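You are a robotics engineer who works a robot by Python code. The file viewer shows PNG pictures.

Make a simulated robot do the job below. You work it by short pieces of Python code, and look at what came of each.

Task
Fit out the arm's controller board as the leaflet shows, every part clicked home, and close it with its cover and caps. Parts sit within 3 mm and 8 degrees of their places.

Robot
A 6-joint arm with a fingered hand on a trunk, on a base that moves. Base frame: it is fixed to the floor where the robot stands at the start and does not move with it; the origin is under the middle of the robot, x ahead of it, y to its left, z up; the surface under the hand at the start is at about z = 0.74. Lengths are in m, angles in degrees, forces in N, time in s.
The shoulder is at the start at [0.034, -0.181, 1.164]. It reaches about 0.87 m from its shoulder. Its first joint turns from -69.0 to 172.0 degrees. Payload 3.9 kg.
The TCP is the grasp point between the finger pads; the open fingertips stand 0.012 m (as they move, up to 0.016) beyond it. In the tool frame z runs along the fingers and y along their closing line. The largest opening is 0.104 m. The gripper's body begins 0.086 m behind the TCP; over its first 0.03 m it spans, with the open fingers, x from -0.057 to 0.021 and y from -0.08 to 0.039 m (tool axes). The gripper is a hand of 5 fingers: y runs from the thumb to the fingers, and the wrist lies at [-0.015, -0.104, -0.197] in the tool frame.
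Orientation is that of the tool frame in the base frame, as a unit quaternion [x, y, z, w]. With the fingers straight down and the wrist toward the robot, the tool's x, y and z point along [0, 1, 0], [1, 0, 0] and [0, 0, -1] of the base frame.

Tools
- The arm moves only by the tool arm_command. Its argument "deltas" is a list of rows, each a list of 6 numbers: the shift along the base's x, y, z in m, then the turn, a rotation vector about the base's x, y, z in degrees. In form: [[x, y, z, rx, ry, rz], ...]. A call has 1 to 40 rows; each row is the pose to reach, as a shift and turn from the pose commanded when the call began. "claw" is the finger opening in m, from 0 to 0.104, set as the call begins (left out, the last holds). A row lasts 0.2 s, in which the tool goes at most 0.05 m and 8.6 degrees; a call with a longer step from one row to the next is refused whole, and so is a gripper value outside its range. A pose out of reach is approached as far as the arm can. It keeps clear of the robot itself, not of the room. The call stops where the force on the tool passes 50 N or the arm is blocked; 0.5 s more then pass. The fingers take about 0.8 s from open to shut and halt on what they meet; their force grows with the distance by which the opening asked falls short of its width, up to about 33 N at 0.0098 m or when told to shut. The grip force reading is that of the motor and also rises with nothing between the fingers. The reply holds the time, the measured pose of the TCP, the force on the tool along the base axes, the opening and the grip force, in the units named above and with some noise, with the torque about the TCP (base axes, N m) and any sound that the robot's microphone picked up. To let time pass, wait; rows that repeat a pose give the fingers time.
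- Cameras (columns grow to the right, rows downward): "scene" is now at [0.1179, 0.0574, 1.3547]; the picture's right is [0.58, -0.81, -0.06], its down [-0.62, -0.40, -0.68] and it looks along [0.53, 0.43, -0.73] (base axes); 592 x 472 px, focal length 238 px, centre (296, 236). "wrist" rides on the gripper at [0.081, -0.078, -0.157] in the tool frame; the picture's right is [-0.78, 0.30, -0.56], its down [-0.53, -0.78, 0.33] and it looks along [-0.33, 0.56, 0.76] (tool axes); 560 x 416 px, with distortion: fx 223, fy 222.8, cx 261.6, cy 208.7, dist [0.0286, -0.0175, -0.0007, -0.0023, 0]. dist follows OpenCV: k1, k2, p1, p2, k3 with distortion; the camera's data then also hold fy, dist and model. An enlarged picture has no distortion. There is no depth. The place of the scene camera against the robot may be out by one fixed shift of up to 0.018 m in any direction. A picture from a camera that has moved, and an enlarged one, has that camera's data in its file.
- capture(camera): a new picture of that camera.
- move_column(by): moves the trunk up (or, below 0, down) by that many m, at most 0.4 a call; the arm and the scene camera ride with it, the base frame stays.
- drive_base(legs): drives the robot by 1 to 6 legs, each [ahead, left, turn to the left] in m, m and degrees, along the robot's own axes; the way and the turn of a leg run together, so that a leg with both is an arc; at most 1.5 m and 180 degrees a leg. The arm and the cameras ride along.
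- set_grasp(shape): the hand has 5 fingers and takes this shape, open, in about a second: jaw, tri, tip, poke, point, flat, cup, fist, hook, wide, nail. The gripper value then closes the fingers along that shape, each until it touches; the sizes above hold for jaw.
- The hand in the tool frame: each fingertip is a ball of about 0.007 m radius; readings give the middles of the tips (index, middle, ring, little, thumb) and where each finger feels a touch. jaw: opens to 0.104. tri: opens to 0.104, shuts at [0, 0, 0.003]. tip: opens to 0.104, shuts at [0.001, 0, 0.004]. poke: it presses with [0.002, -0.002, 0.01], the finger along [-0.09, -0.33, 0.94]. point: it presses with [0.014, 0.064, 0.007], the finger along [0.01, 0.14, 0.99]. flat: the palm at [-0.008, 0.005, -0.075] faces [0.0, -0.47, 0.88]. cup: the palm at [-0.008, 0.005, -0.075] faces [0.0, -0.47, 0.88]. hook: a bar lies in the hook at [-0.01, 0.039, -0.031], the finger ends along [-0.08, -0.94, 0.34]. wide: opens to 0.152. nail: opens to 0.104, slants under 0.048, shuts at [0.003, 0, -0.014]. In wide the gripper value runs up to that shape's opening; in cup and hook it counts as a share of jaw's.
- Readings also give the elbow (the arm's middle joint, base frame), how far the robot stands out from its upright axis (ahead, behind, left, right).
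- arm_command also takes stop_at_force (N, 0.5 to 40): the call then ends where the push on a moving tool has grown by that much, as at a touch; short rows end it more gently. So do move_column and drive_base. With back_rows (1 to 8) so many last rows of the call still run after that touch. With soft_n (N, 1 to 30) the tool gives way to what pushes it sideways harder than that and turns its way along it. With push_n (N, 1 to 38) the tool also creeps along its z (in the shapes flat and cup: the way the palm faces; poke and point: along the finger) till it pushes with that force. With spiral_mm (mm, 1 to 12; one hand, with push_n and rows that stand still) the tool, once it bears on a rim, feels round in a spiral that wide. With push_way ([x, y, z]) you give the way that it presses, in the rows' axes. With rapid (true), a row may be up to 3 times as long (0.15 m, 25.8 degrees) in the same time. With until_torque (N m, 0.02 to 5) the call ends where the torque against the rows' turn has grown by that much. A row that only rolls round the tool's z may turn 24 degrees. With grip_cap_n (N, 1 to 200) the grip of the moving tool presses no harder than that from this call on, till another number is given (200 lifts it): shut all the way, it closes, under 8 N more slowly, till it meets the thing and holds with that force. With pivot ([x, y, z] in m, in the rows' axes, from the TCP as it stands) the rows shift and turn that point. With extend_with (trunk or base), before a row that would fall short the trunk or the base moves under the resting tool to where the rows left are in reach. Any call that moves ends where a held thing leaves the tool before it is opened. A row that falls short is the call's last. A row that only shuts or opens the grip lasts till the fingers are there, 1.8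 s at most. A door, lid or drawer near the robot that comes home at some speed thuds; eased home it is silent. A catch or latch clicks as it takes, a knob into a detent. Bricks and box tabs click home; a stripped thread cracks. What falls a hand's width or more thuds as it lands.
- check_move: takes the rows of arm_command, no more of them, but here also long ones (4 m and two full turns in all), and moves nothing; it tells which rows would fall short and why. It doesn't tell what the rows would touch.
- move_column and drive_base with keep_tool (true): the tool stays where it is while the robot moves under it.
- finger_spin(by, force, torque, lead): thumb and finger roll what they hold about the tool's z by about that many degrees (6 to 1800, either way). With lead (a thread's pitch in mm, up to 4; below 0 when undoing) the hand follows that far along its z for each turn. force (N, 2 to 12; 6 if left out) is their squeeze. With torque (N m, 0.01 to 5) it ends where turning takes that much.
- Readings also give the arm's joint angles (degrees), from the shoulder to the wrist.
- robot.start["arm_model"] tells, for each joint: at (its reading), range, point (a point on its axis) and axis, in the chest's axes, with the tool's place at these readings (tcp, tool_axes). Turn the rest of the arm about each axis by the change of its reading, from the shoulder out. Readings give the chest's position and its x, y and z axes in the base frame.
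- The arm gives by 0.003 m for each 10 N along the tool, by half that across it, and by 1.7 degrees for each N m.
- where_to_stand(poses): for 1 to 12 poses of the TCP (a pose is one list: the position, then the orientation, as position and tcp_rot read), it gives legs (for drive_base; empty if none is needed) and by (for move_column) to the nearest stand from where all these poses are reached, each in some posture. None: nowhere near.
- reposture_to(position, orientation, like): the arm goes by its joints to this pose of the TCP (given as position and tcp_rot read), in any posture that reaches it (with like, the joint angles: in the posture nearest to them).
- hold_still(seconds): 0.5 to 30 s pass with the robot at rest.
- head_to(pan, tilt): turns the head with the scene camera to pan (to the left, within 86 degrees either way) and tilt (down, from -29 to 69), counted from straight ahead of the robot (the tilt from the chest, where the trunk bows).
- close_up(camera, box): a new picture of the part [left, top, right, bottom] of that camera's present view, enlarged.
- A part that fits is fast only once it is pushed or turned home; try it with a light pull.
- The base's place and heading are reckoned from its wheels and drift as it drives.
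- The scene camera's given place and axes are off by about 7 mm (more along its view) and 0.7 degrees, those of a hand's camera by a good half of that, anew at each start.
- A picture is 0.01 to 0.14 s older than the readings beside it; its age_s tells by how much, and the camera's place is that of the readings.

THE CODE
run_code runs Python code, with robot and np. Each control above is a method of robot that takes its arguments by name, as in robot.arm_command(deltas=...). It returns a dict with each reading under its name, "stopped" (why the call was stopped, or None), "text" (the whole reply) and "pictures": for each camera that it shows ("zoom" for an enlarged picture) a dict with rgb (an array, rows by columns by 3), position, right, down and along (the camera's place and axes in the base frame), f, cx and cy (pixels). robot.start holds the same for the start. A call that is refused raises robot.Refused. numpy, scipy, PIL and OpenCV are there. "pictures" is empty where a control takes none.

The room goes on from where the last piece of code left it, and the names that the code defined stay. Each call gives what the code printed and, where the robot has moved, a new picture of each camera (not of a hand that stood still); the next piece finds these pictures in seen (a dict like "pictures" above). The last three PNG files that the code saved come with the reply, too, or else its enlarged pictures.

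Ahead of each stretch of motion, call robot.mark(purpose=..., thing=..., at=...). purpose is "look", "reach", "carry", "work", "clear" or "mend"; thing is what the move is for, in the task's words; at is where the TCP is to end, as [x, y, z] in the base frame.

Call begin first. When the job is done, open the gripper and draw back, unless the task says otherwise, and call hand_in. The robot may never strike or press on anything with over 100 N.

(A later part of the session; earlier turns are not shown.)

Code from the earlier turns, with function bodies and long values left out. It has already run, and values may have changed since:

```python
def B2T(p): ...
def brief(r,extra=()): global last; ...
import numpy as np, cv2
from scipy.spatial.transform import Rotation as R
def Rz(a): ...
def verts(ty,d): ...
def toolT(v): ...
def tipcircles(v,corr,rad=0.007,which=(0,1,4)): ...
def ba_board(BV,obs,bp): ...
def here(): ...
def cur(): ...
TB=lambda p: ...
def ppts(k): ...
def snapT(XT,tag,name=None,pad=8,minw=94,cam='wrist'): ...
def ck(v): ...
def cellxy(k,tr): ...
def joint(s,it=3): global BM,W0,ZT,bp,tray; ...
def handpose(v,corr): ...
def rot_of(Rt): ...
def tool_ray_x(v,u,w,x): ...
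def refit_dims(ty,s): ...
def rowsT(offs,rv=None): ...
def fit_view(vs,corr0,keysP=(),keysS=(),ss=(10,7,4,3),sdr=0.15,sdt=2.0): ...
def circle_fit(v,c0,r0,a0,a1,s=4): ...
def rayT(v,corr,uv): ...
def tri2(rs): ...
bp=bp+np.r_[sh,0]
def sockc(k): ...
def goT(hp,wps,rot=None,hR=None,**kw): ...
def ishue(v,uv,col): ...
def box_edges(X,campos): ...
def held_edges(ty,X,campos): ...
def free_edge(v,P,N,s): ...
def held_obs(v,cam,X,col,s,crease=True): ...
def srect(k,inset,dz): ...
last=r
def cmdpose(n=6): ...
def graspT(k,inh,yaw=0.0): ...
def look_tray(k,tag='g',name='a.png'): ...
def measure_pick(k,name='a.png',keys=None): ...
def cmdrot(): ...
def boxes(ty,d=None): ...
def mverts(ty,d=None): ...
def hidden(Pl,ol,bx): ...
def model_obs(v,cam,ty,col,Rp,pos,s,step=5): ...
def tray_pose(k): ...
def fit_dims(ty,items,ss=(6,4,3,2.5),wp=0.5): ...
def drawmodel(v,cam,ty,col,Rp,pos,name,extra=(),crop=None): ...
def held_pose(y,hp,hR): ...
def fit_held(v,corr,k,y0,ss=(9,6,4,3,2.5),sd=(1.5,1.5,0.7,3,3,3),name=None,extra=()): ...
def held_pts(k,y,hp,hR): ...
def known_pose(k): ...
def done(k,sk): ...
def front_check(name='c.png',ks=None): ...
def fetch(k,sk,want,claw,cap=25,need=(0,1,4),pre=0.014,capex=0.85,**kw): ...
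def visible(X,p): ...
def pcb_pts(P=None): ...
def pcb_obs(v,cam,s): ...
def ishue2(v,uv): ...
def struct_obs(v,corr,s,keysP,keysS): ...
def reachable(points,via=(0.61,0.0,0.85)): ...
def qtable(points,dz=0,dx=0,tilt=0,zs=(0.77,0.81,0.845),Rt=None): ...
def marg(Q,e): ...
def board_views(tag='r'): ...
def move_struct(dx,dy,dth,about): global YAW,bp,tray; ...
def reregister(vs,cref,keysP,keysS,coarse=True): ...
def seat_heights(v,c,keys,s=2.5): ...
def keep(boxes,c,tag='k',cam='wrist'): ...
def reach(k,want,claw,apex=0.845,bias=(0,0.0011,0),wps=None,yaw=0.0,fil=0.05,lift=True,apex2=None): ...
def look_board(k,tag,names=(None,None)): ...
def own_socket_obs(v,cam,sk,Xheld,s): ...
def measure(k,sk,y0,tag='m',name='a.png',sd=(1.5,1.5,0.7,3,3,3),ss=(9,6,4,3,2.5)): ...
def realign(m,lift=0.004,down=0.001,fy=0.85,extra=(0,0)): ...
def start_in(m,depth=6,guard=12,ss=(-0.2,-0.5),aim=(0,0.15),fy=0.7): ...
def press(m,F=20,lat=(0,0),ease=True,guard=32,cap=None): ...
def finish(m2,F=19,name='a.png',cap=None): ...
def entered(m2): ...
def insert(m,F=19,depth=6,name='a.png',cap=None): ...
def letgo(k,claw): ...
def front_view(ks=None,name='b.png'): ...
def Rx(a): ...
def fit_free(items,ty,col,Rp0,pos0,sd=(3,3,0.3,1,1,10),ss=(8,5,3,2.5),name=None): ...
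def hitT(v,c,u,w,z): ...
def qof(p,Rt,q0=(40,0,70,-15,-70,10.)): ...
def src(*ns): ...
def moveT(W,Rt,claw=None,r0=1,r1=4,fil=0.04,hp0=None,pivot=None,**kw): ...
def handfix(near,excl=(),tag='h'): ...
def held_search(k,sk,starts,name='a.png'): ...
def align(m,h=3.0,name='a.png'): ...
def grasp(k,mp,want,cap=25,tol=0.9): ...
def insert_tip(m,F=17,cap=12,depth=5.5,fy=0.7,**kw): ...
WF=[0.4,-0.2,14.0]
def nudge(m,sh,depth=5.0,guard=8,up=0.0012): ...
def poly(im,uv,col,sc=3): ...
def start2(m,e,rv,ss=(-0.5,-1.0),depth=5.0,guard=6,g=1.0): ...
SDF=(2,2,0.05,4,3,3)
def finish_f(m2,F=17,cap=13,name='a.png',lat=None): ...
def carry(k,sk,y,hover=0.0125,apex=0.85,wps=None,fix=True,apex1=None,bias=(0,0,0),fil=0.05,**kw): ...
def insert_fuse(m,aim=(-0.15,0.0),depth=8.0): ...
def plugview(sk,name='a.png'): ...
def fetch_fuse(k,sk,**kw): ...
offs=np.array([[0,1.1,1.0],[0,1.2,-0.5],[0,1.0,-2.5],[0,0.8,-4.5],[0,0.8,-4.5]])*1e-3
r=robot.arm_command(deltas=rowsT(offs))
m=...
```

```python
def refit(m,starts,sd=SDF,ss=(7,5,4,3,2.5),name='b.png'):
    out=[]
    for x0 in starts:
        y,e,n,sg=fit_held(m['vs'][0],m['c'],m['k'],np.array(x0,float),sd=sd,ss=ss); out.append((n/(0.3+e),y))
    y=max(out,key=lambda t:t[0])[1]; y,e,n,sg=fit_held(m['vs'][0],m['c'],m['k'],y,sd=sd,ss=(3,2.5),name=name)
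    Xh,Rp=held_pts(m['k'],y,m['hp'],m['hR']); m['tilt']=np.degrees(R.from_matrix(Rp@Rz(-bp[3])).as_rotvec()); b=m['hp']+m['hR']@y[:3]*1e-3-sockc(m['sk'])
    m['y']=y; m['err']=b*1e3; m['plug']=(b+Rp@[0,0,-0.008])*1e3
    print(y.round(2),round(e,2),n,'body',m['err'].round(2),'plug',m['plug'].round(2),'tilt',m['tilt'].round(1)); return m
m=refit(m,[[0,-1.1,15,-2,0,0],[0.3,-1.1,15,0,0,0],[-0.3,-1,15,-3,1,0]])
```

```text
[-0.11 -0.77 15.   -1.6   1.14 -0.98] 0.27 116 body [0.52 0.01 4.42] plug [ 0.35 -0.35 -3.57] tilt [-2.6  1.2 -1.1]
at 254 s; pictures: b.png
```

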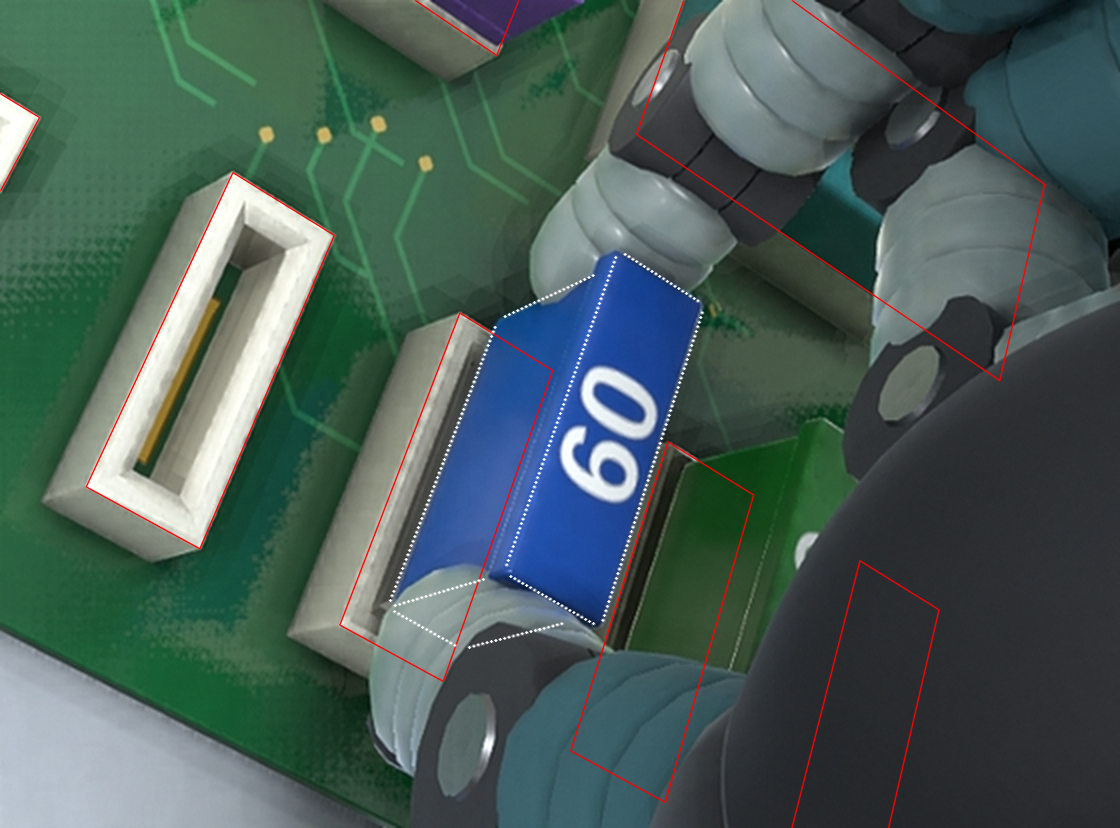

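```python
m,ok=finish_f(m,lat=(-0.0005,-0.0006))
```

```text
t 255.9 T [0.5593 0.1725 0.7782] rot [-0.9  0.2  0.6] F [0.8, 0.1, 1.4] gap 0.0239 gf 12.9 q [25.9, 1.1, 0.0, 95.3, -6.3, -79.8, 9.6] stop None
    touch : [[0.0011, 0.0135, 0.0044], None, None, None, [0.0009, -0.0132, 0.0019]]
    joints allow a turn about the tool's z of : [130.0, -130.0]
    heard : snap
F table [ 0.8 -0.1  1.4]
[[0.0008, 0.018, 0.0044], [-0.0082, -0.0031, -0.0585], [-0.0254, -0.0032, -0.0656], [-0.0363, -0.0049, -0.0709], [0.0007, -0.0184, 0.003]]
view [-0.27  0.08 -0.39  0.8  -2.88  7.13] 0.17 622 0.99 | hand [0.5577 0.172  0.7775] [-1.   0.2  0.6] hand-cmd [ 0.1 -1.6  1.3] own rim [0.03 0.14] 18
   held [ 1.02 -0.57 15.2   1.96  1.    1.13] 0.44 112 | body-socket [ 0.15 -0.34  0.22] plug [-0.02 -0.21 -7.78] tilt [0.9 1.2 1.1]
HOME
at 256 s; pictures: scene, wrist, a.png
```

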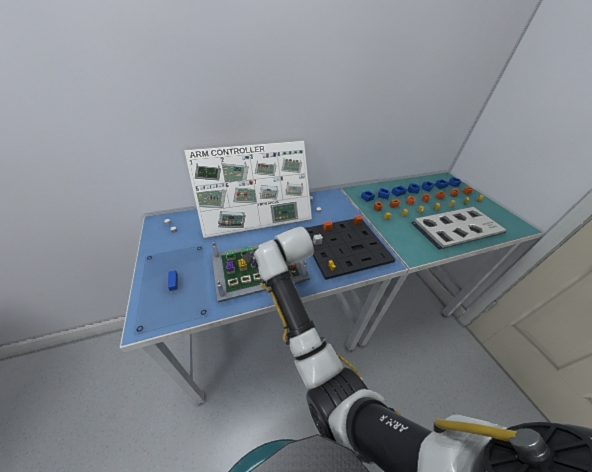

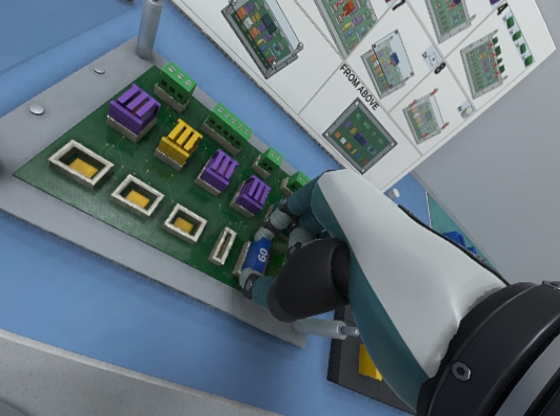

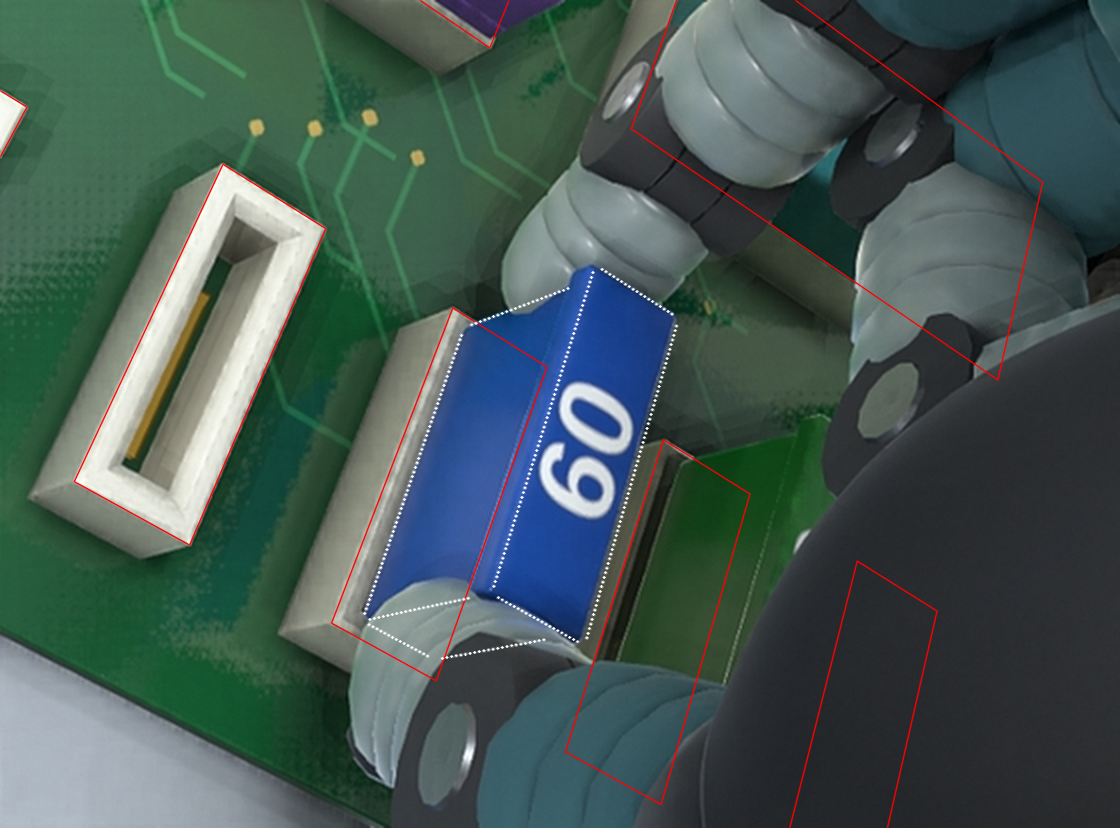

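```python
r=letgo('fb',0.038); done('fb','f2')
assert not last.get('touch') or not any(last['touch'])
m=fetch_fuse('fy','f1',apex2=0.85)
```

```text
t 257.2 T [0.5578 0.174  0.7764] rot [-0.8  0.4  0.6] F [-0.1, -0.1, 0.0] gap 0.0389 gf 0.0 q [25.8, 1.0, 0.0, 95.3, -6.3, -79.8, 9.6] stop None
    mean force : [0.4, 0.32, 0.78]
    joints allow a turn about the tool's z of : [130.0, -130.0]
[[-0.0004, 0.0269, 0.0049], [-0.0088, -0.0038, -0.0484], [-0.0245, -0.0065, -0.0575], [-0.0369, -0.0068, -0.0644], [0.0003, -0.0254, 0.0035]]
t 259.7 T [ 0.5296 -0.0021  0.7852] rot [0.  0.2 0.6] F [0.7, 0.0, 0.7] gap 0.0401 gf 0.1 q [12.4, 36.7, 0.0, 103.1, 26.4, -72.4, 18.9] stop None
    joints allow a turn about the tool's z of : [110.0, -120.0]
[[-0.0004, 0.0269, 0.0049], [-0.0089, -0.0044, -0.0468], [-0.0249, -0.0069, -0.0544], [-0.0362, -0.0082, -0.0616], [0.0003, -0.0282, 0.0024]]
view [-0.04 -0.32 -0.38  1.41 -3.65  6.14] 0.55 222 0.69 | hand [ 0.5288 -0.0031  0.7845] [0.2 0.  0.9] part in tool [ 2.71  0.21 29.4 ] hand-cmd [-0.9 -3.2 -0.7]
t 262.4 T [0.5288 0.0029 0.7707] rot [ 0.1 -0.1  0.6] F [3.4, 0.7, 0.0] gap 0.0249 gf 11.2 q [11.8, 34.7, 0.0, 101.7, 24.7, -70.7, 18.0] stop None
    mean force : [0.67, 0.29, -0.08]
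    touch : [[0.0013, 0.0141, 0.0035], None, None, None, [0.0, -0.014, 0.0023]]
    joints allow a turn about the tool's z of : [120.0, -120.0]
[[0.0004, 0.0181, 0.0046], [-0.0101, -0.0031, -0.0531], [-0.0241, -0.0063, -0.0612], [-0.0366, -0.0072, -0.0676], [-0.0003, -0.0205, 0.0036]]
view [-0.04 -0.24 -0.43  0.96 -1.99  5.59] 0.82 143 0.59 | hand [0.5277 0.0006 0.7698] [ 0.  -0.1  1. ] part in tool [-0.84  1.18 14.69] hand-cmd [-1.3 -2.6 -0.4]
   held fit [-1.28  1.31 14.64 -0.15  0.81  0.37] diff [-0.44  0.13 -0.05 -0.15  0.81  0.65] 0.44 105
t 265.1 T [0.5537 0.1997 0.7884] rot [-0.  -0.3  0.6] F [0.6, 0.3, -1.3] gap 0.0236 gf 10.9 q [26.4, -3.1, 0.0, 96.6, -9.8, -80.9, 9.3] stop None
    touch : [[0.0003, 0.0139, 0.0041], None, None, None, [0.0006, -0.014, 0.002]]
    joints allow a turn about the tool's z of : [130.0, -130.0]
[[0.0003, 0.0182, 0.0033], [-0.0089, -0.0028, -0.0592], [-0.0252, -0.0041, -0.066], [-0.0362, -0.0055, -0.0702], [0.0008, -0.0199, 0.0022]]
view [-0.18 -0.01 -0.32 -0.03 -3.48  5.28] 0.21 540 1.0 | hand [0.5536 0.1978 0.7882] [-0.2 -0.4  0.6] hand-cmd [-2.  -0.9  0.6] own rim [0.05 0.11] 29
   held [-1.13  1.13 14.22  1.09  0.91 -1.48] 0.5 102 | body-socket [-1.77 -1.44 11.97] plug [-1.84 -1.32  3.97] tilt [ 0.8  0.5 -1.6]
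at 265 s; pictures: scene, wrist, c.png, b.png, a.png
```

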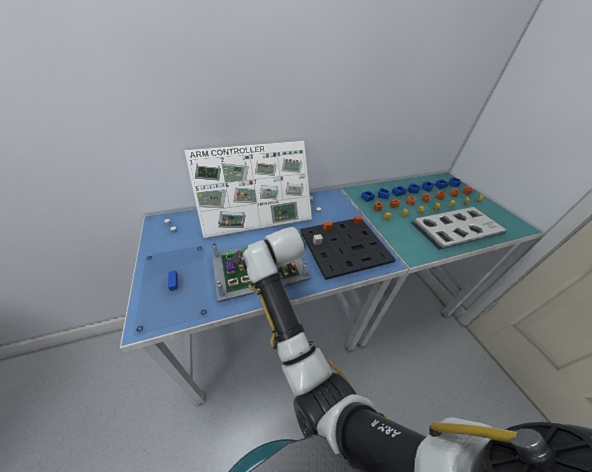

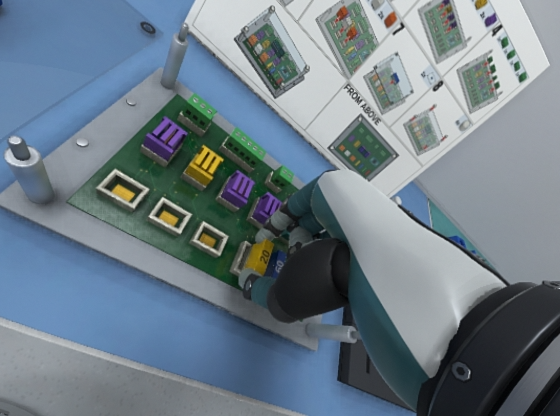

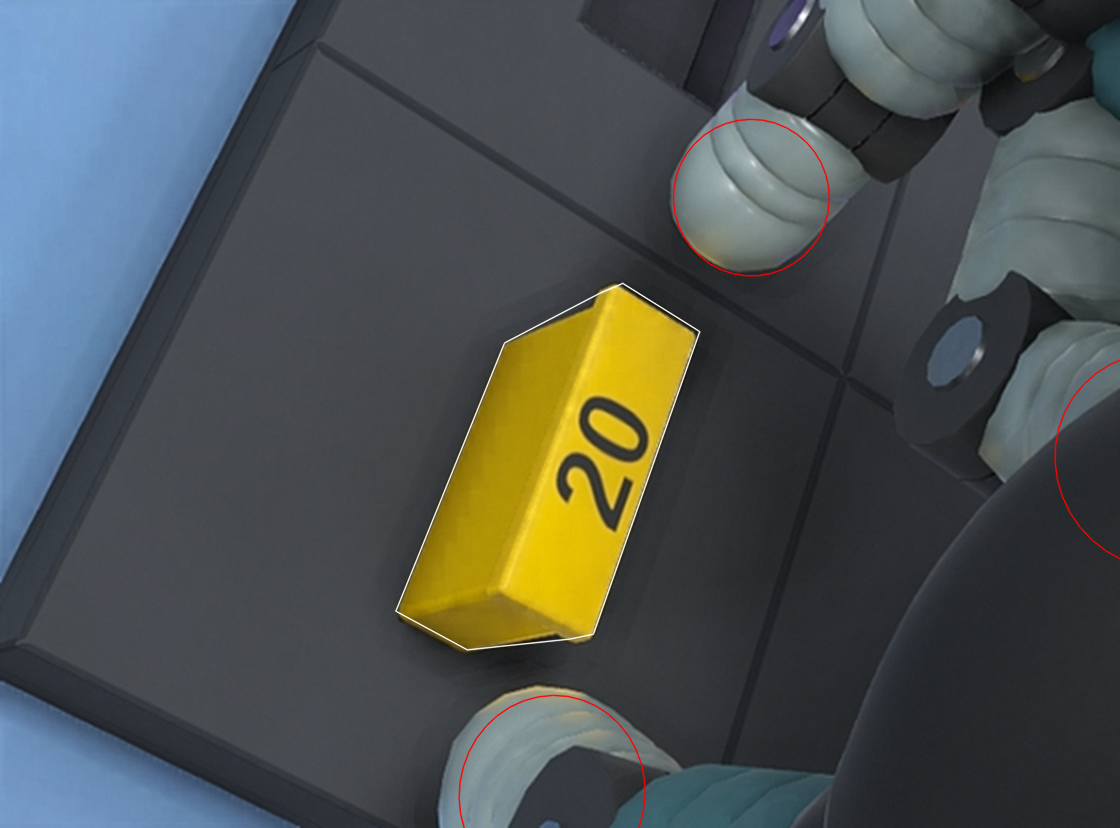

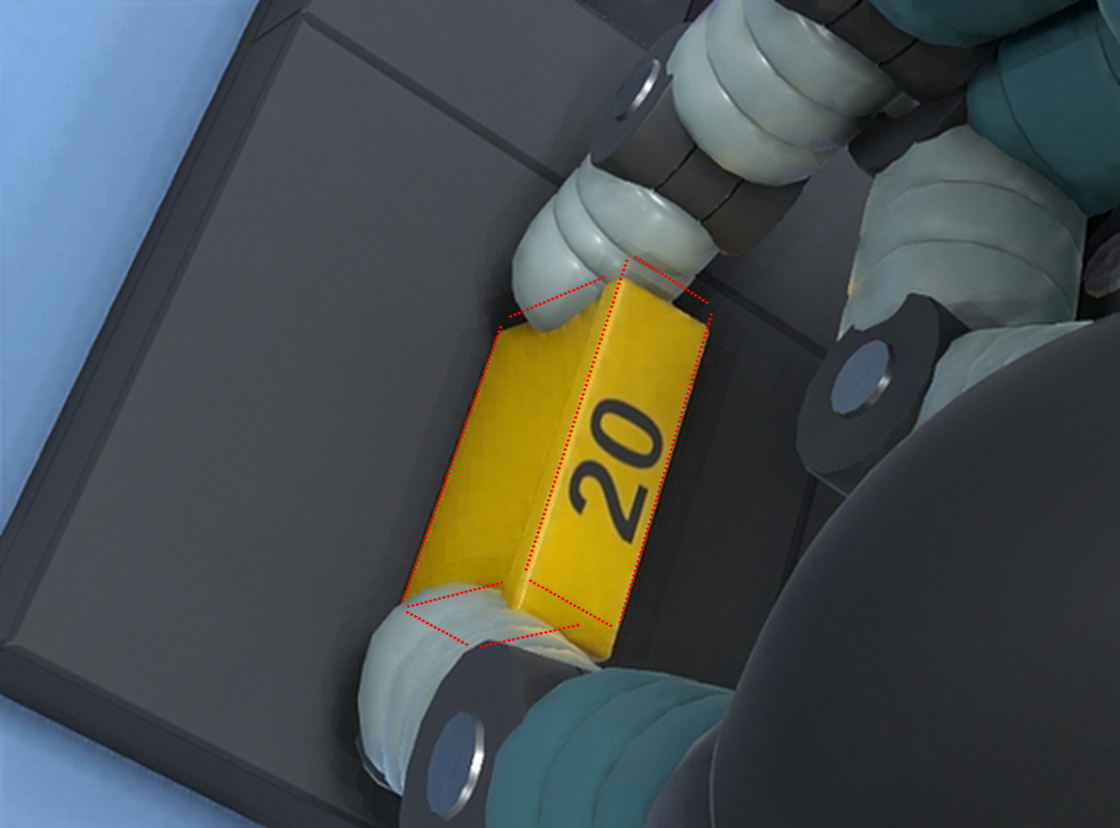

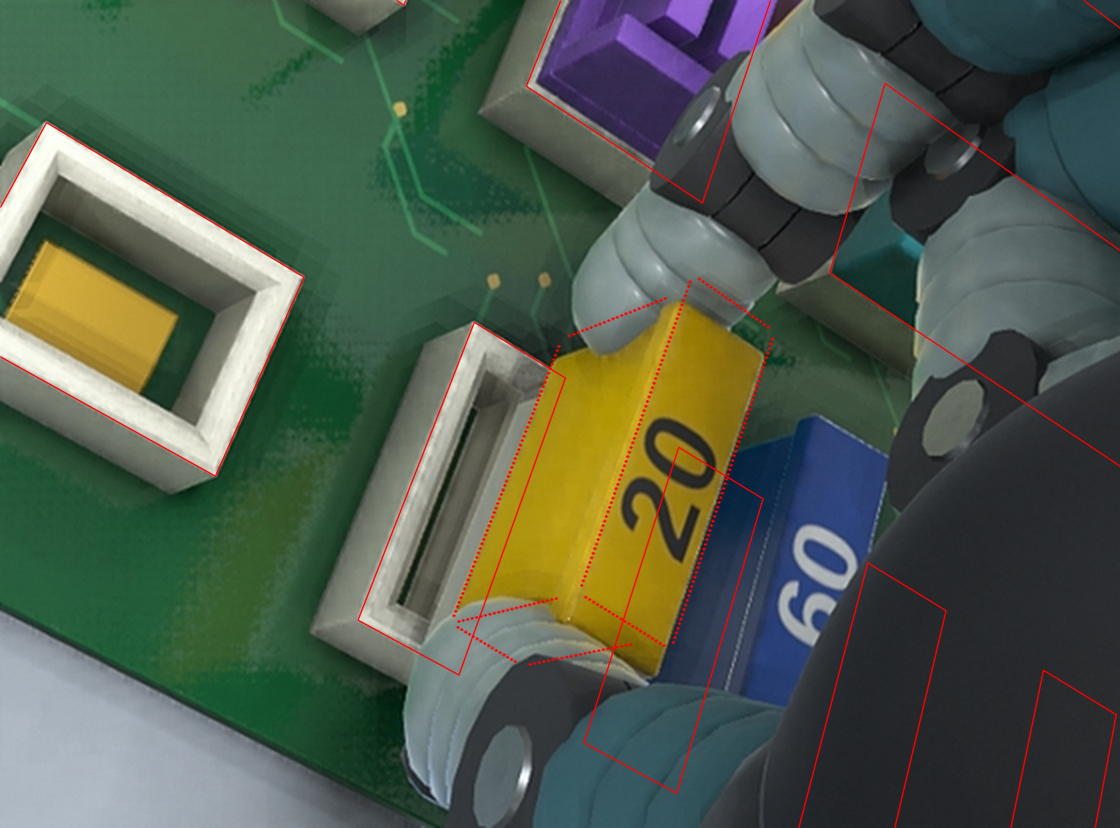

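```python
m=refit(m,[[-1.0,-1.0,14.4,1,0,-1],[-1.0,-0.7,14.4,0,0,0],[-0.8,-1.3,14.4,2,0,-1]])
```

```text
[-1.16 -1.01 14.41  1.11 -0.57 -0.92] 0.38 111 body [-3.91 -1.5  11.78] plug [-3.78 -1.38  3.78] tilt [ 0.9 -0.9 -1. ]
at 265 s; pictures: b.png
```

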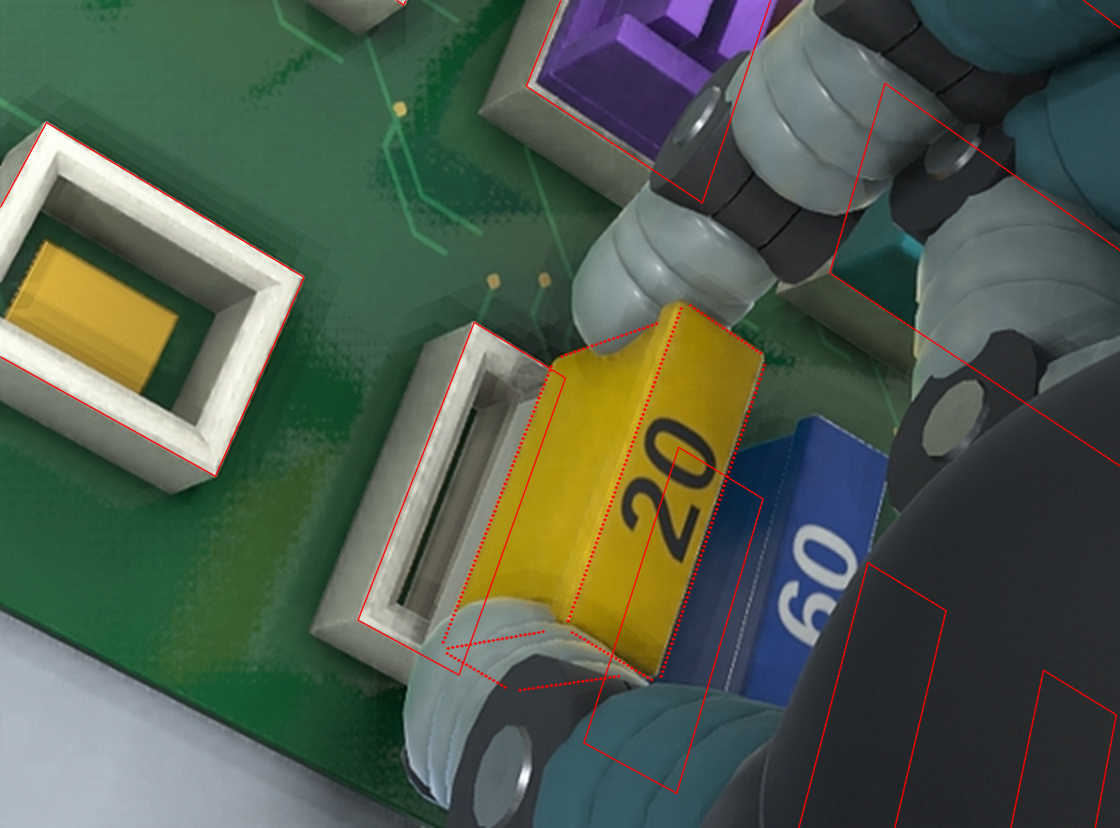

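```python
r=start2(m,(-3.4,-1.55,3.8),(0,0,0.6),ss=(-0.8,-1.0),depth=5.0,guard=13,g=0.8)
m=measure('fy','f1',m['y'],sd=SDF,name='c.png',ss=(7,5,4,3,2.5)); z=plugview('f1')
```

```text
t 266.4 T [0.5585 0.201  0.7825] rot [-0.  -0.3  1. ] F [-1.1, 0.7, 4.7] gap 0.0238 gf 11.0 q [26.6, -3.0, 0.0, 95.0, -9.4, -79.4, 9.2] stop None
    touch : [[-0.0001, 0.0132, 0.0044], None, None, None, [0.0009, -0.0142, 0.0023]]
    joints allow a turn about the tool's z of : [130.0, -130.0]
F table [-0.8  1.   4.7] [[0.0003, 0.0182, 0.0033], [-0.0089, -0.0028, -0.0592], [-0.0252, -0.0041, -0.066], [-0.0362, -0.0055, -0.0702], [0.0014, -0.0204, 0.0017]]
view [-0.14  0.02 -0.31 -0.9  -3.2   7.12] 0.17 525 1.0 | hand [0.5574 0.1996 0.7824] [-0.2 -0.5  1.1] hand-cmd [-0.9 -0.6  3.5] own rim [0.   0.11] 19
   held [-1.63 -0.75 14.41 -0.38  0.49 -1.8 ] 0.46 110 | body-socket [ 0.16 -0.14  5.94] plug [ 0.16 -0.21 -2.06] tilt [-0.5 -0.  -1.4]
at 266 s; pictures: scene, wrist, c.png, a.png
```

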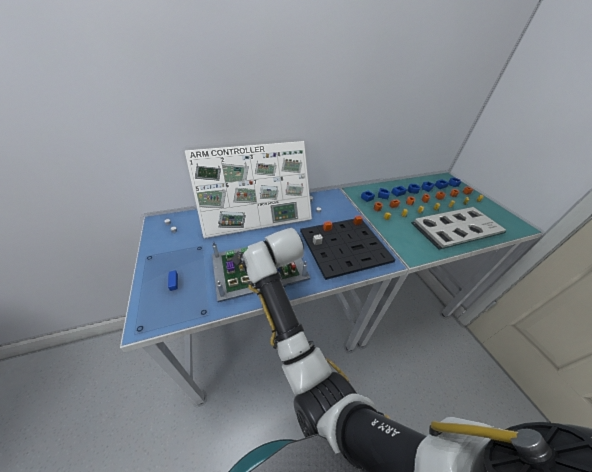

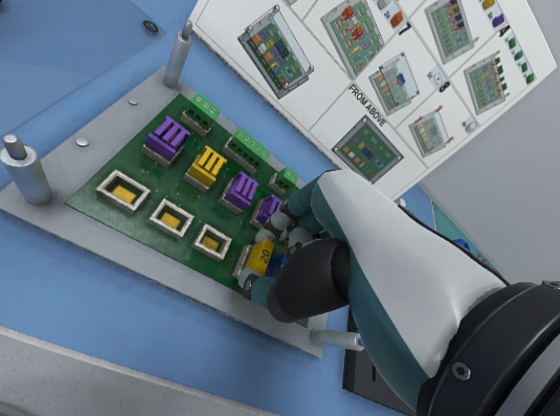

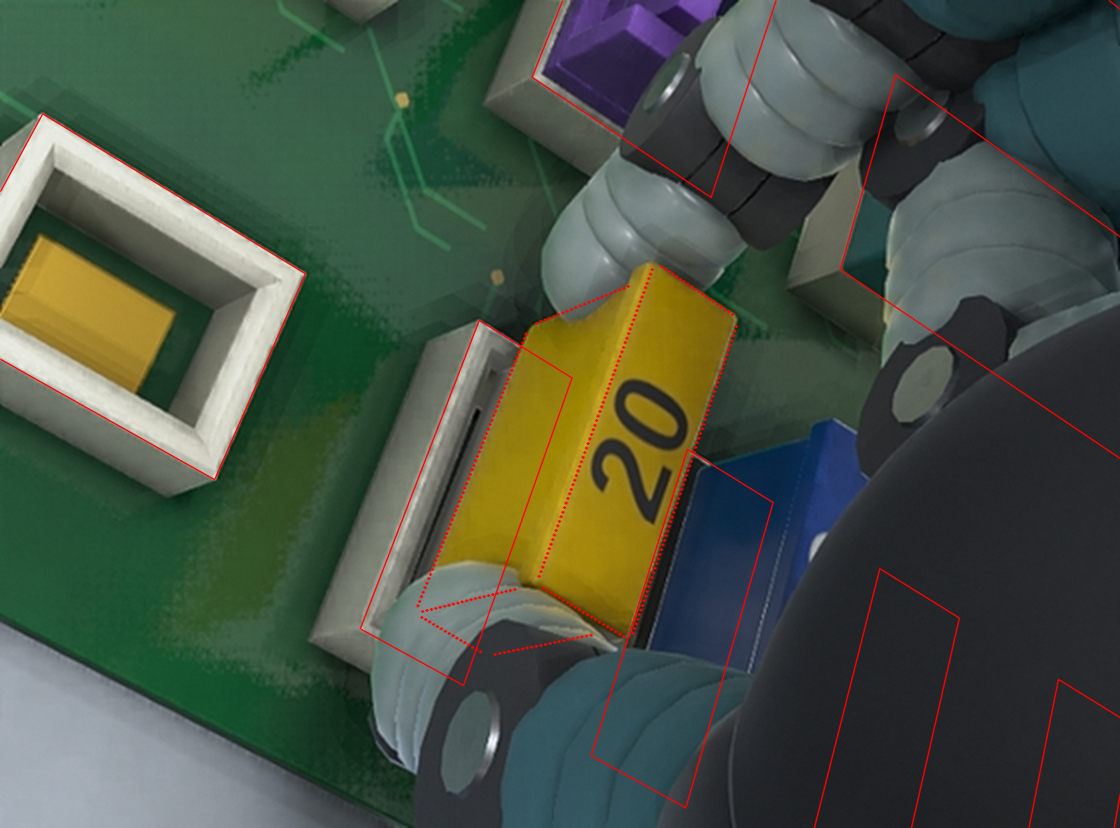

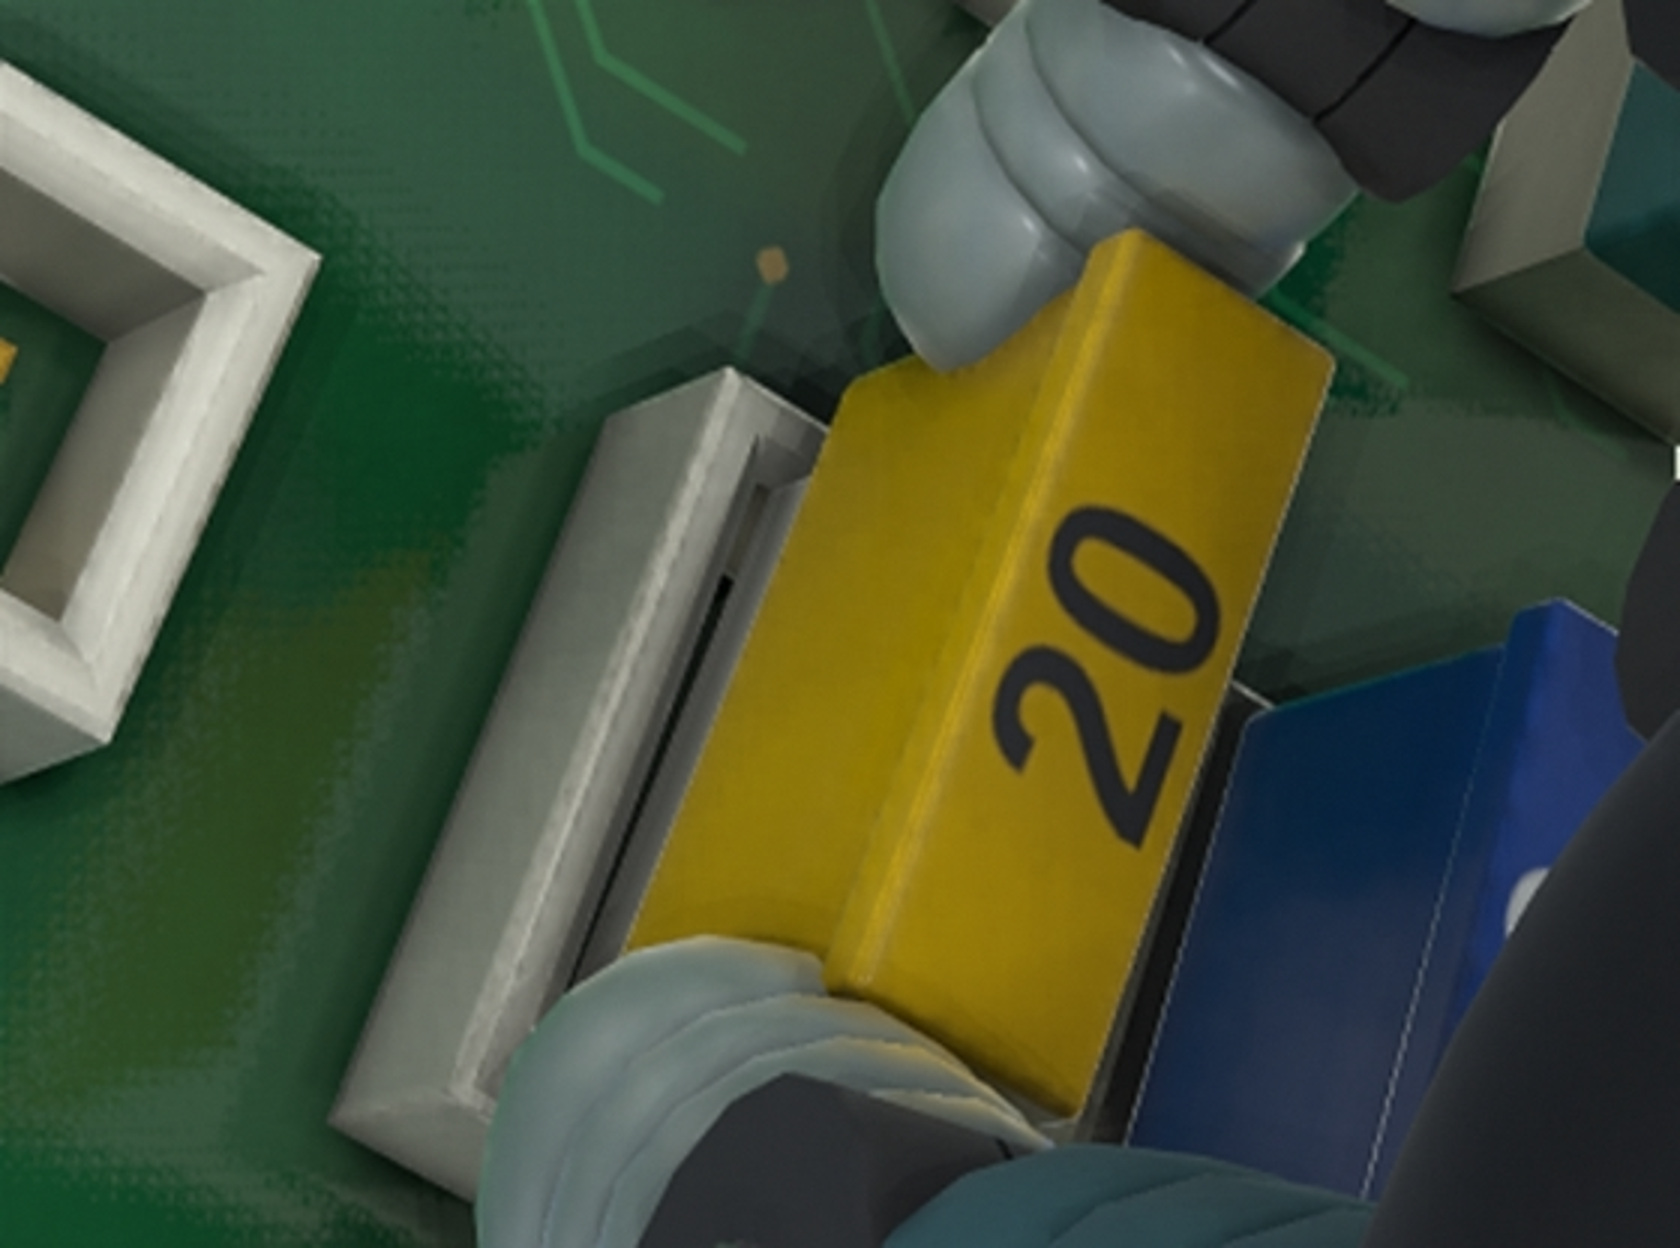

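```python
offs=np.array([[-0.2,0.4,0.5],[-0.3,0.5,-1.0],[-0.3,0.4,-2.8],[-0.3,0.3,-4.3],[-0.3,0.3,-4.3]])*1e-3
r=robot.arm_command(deltas=rowsT(offs,rv=[0,0,2.0])); brief(r); print('F table',B2T(r['force']).round(1),r['fingertips'])
m=measure('fy','f1',m['y'],sd=SDF,name='c.png',ss=(7,5,4,3,2.5)); z=plugview('f1')
```

```text
t 267.8 T [0.5592 0.2019 0.7808] rot [ 0.1 -0.8  3. ] F [-1.4, 0.8, 8.1] gap 0.0252 gf 10.8 q [26.4, -2.4, 0.0, 94.9, -7.6, -78.6, 7.6] stop None
    touch : [[0.0002, 0.0133, 0.0039], None, None, None, [0.0016, -0.015, 0.0023]]
    joints allow a turn about the tool's z of : [130.0, -120.0]
F table [-1.1  1.2  8.1] [[0.0, 0.0172, 0.0038], [-0.0089, -0.0028, -0.0592], [-0.0252, -0.0041, -0.066], [-0.0362, -0.0055, -0.0702], [0.0014, -0.0204, 0.0017]]
view [-0.29  0.06 -0.43 -0.13 -2.7   6.35] 0.19 527 0.99 | hand [0.558  0.2002 0.7797] [-0.  -0.8  3. ] hand-cmd [ 0.2 -0.5  4.8] own rim [0.07 0.32] 14
   held [-2.48 -0.79 14.41 -4.32 -0.59 -1.58] 0.49 118 | body-socket [ 0.94 -0.35  3.19] plug [ 1.16 -0.95 -4.79] tilt [-4.3 -1.6  0.7]
at 268 s; pictures: scene, wrist, c.png, a.png
```

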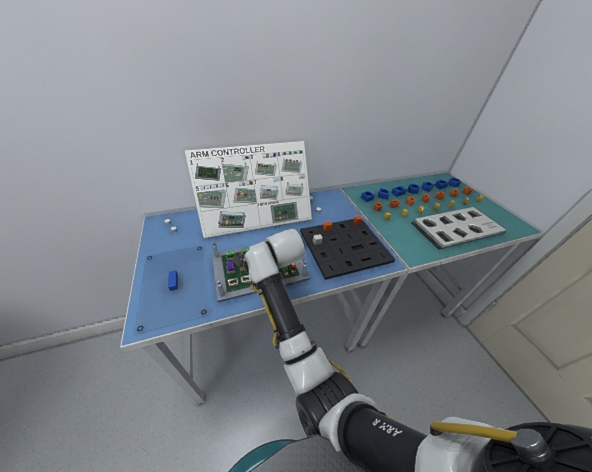

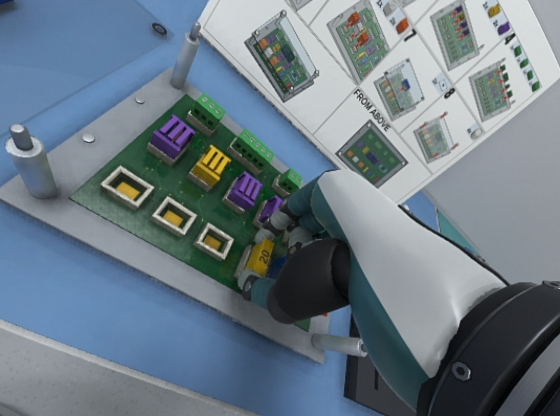

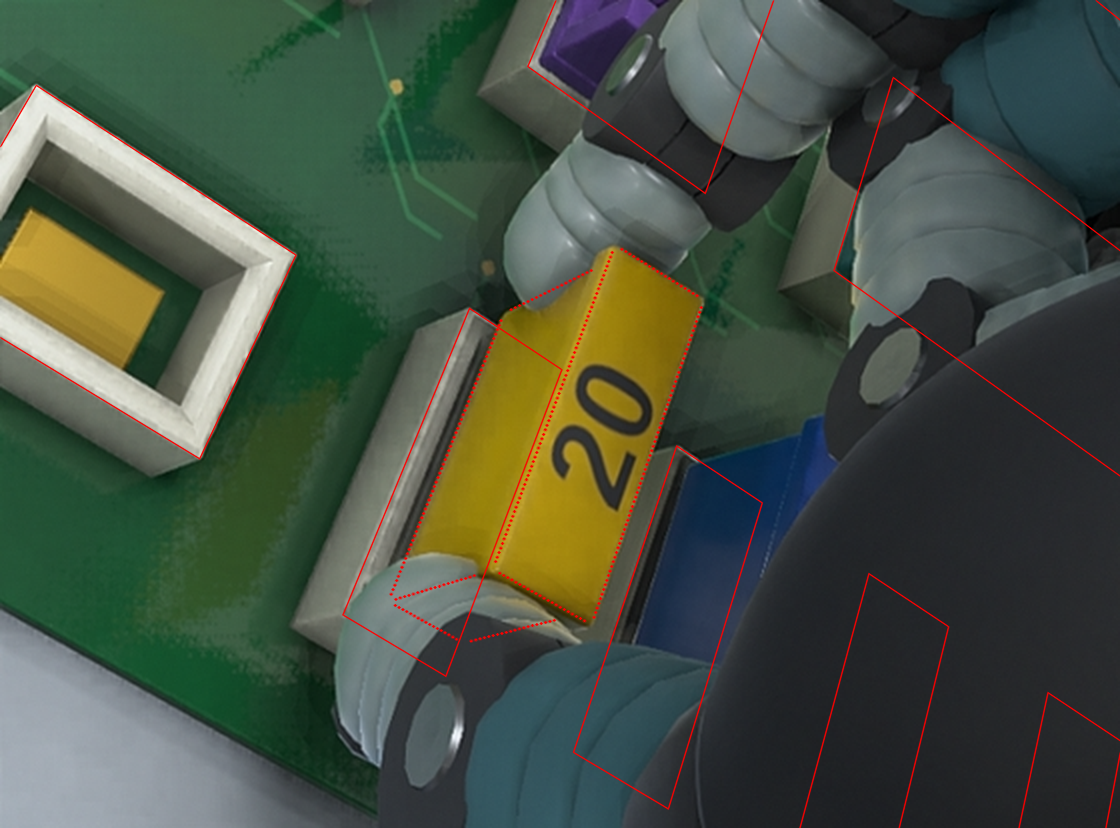

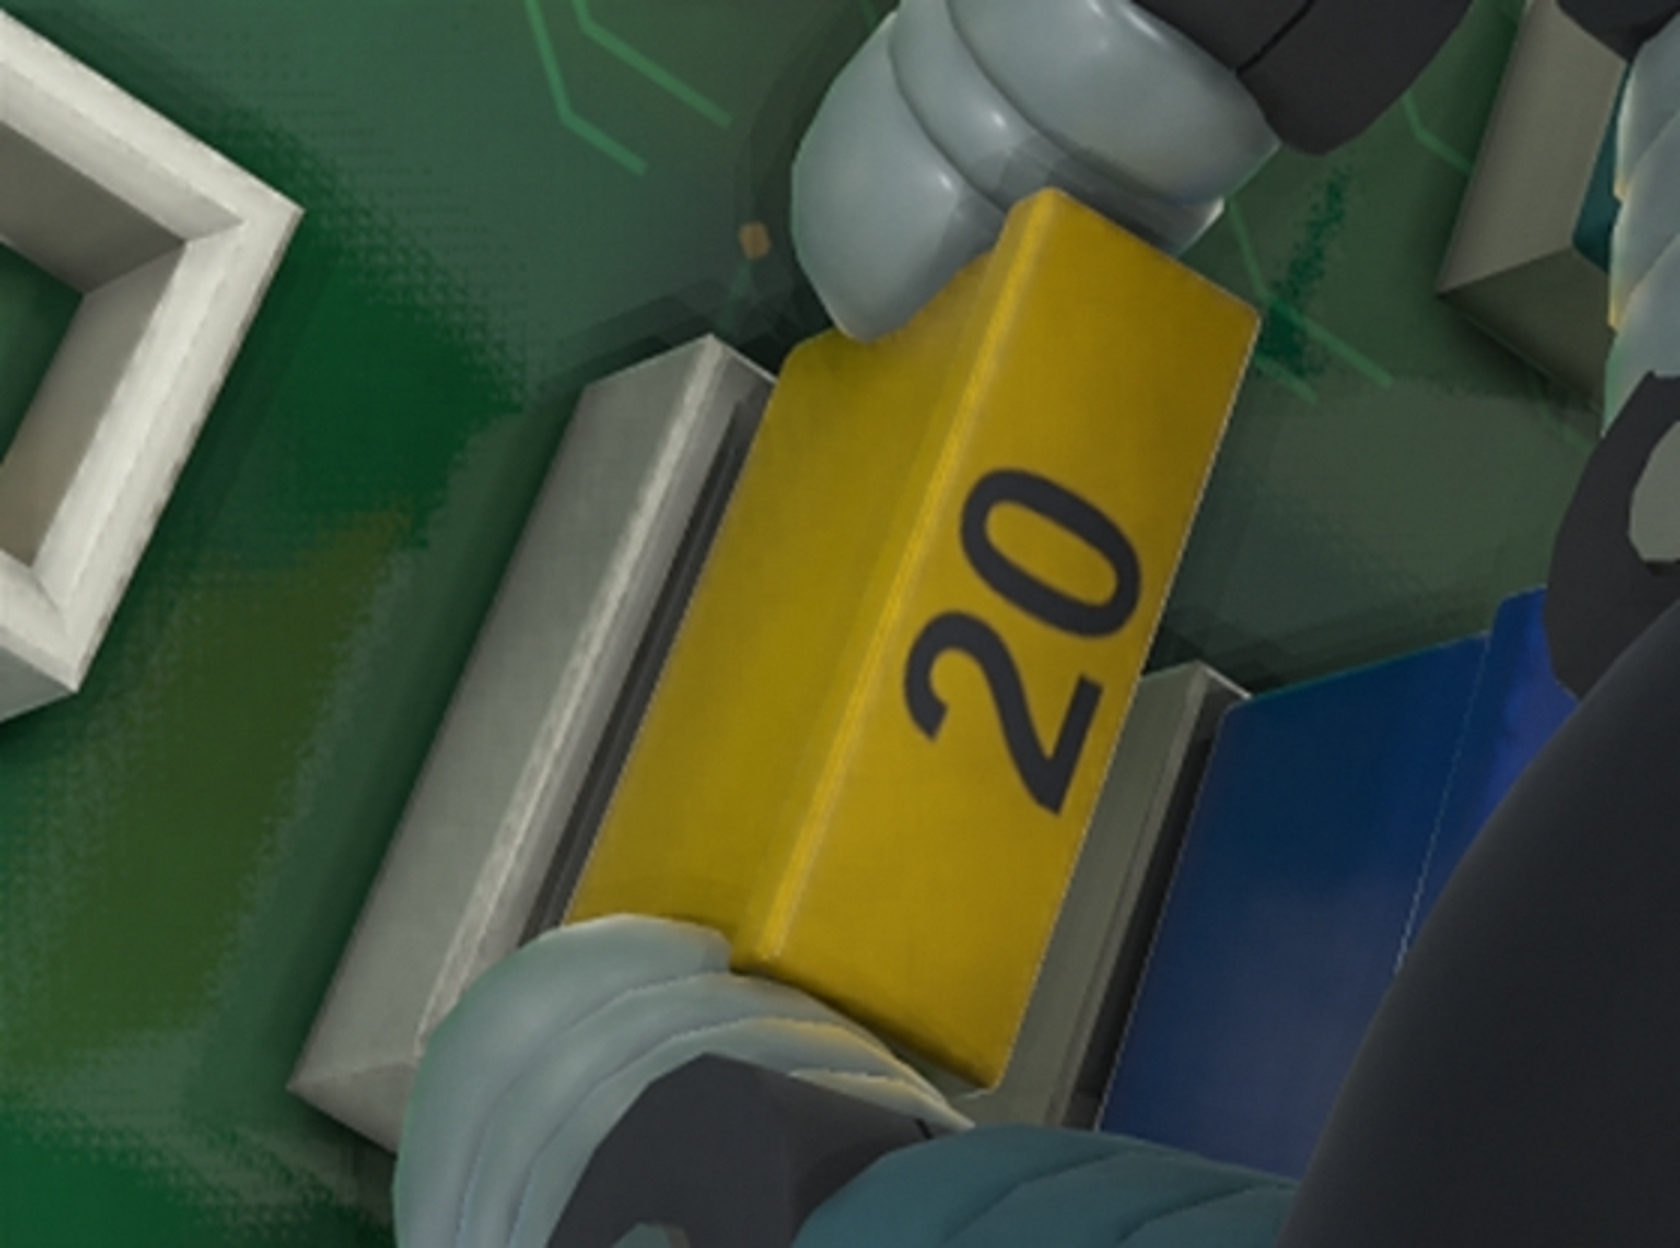

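```python
m['y'][2]=13.8; m['err'][2]+=0.6
m,ok=finish_f(m,lat=(-0.0006,-0.0014),cap=12)
m=refit(m,[[-1.2,-1.0,13.9,0,0,-2],[-1.6,-0.8,13.9,1,1,-2]])
```

```text
t 269.6 T [0.5584 0.1987 0.7763] rot [ 0.2 -0.7  3. ] F [1.8, 2.4, 0.9] gap 0.0238 gf 12.7 q [25.9, -2.1, 0.0, 95.1, -7.3, -78.4, 7.6] stop None
    touch : [[0.0012, 0.0137, 0.0037], None, None, None, [0.0007, -0.0145, 0.0027]]
    joints allow a turn about the tool's z of : [130.0, -120.0]
    heard : snap
F table [2.4 1.8 0.9]
[[0.0006, 0.0177, 0.0042], [-0.0081, -0.0019, -0.059], [-0.0252, -0.0041, -0.066], [-0.0362, -0.0055, -0.0702], [0.0005, -0.0193, 0.0023]]
view [-0.14  0.07 -0.25 -0.33 -2.83  6.87] 0.17 513 1.0 | hand [0.5575 0.1983 0.7758] [-0.  -0.7  3. ] hand-cmd [ 0.  -1.6  0.5] own rim [-0.    0.22] 14
   held [-0.69 -0.74 13.7  -0.84  1.44 -0.6 ] 0.44 113 | body-socket [ 0.33 -0.46 -0.  ] plug [ 0.23 -0.59 -8.  ] tilt [-0.9  0.7  1.7]
HOME
[-0.76 -0.64 13.89 -0.75  1.46 -0.58] 0.44 113 body [ 0.43 -0.53 -0.19] plug [ 0.33 -0.65 -8.19] tilt [-0.8  0.7  1.7]
at 270 s; pictures: scene, wrist, a.png, b.png
```

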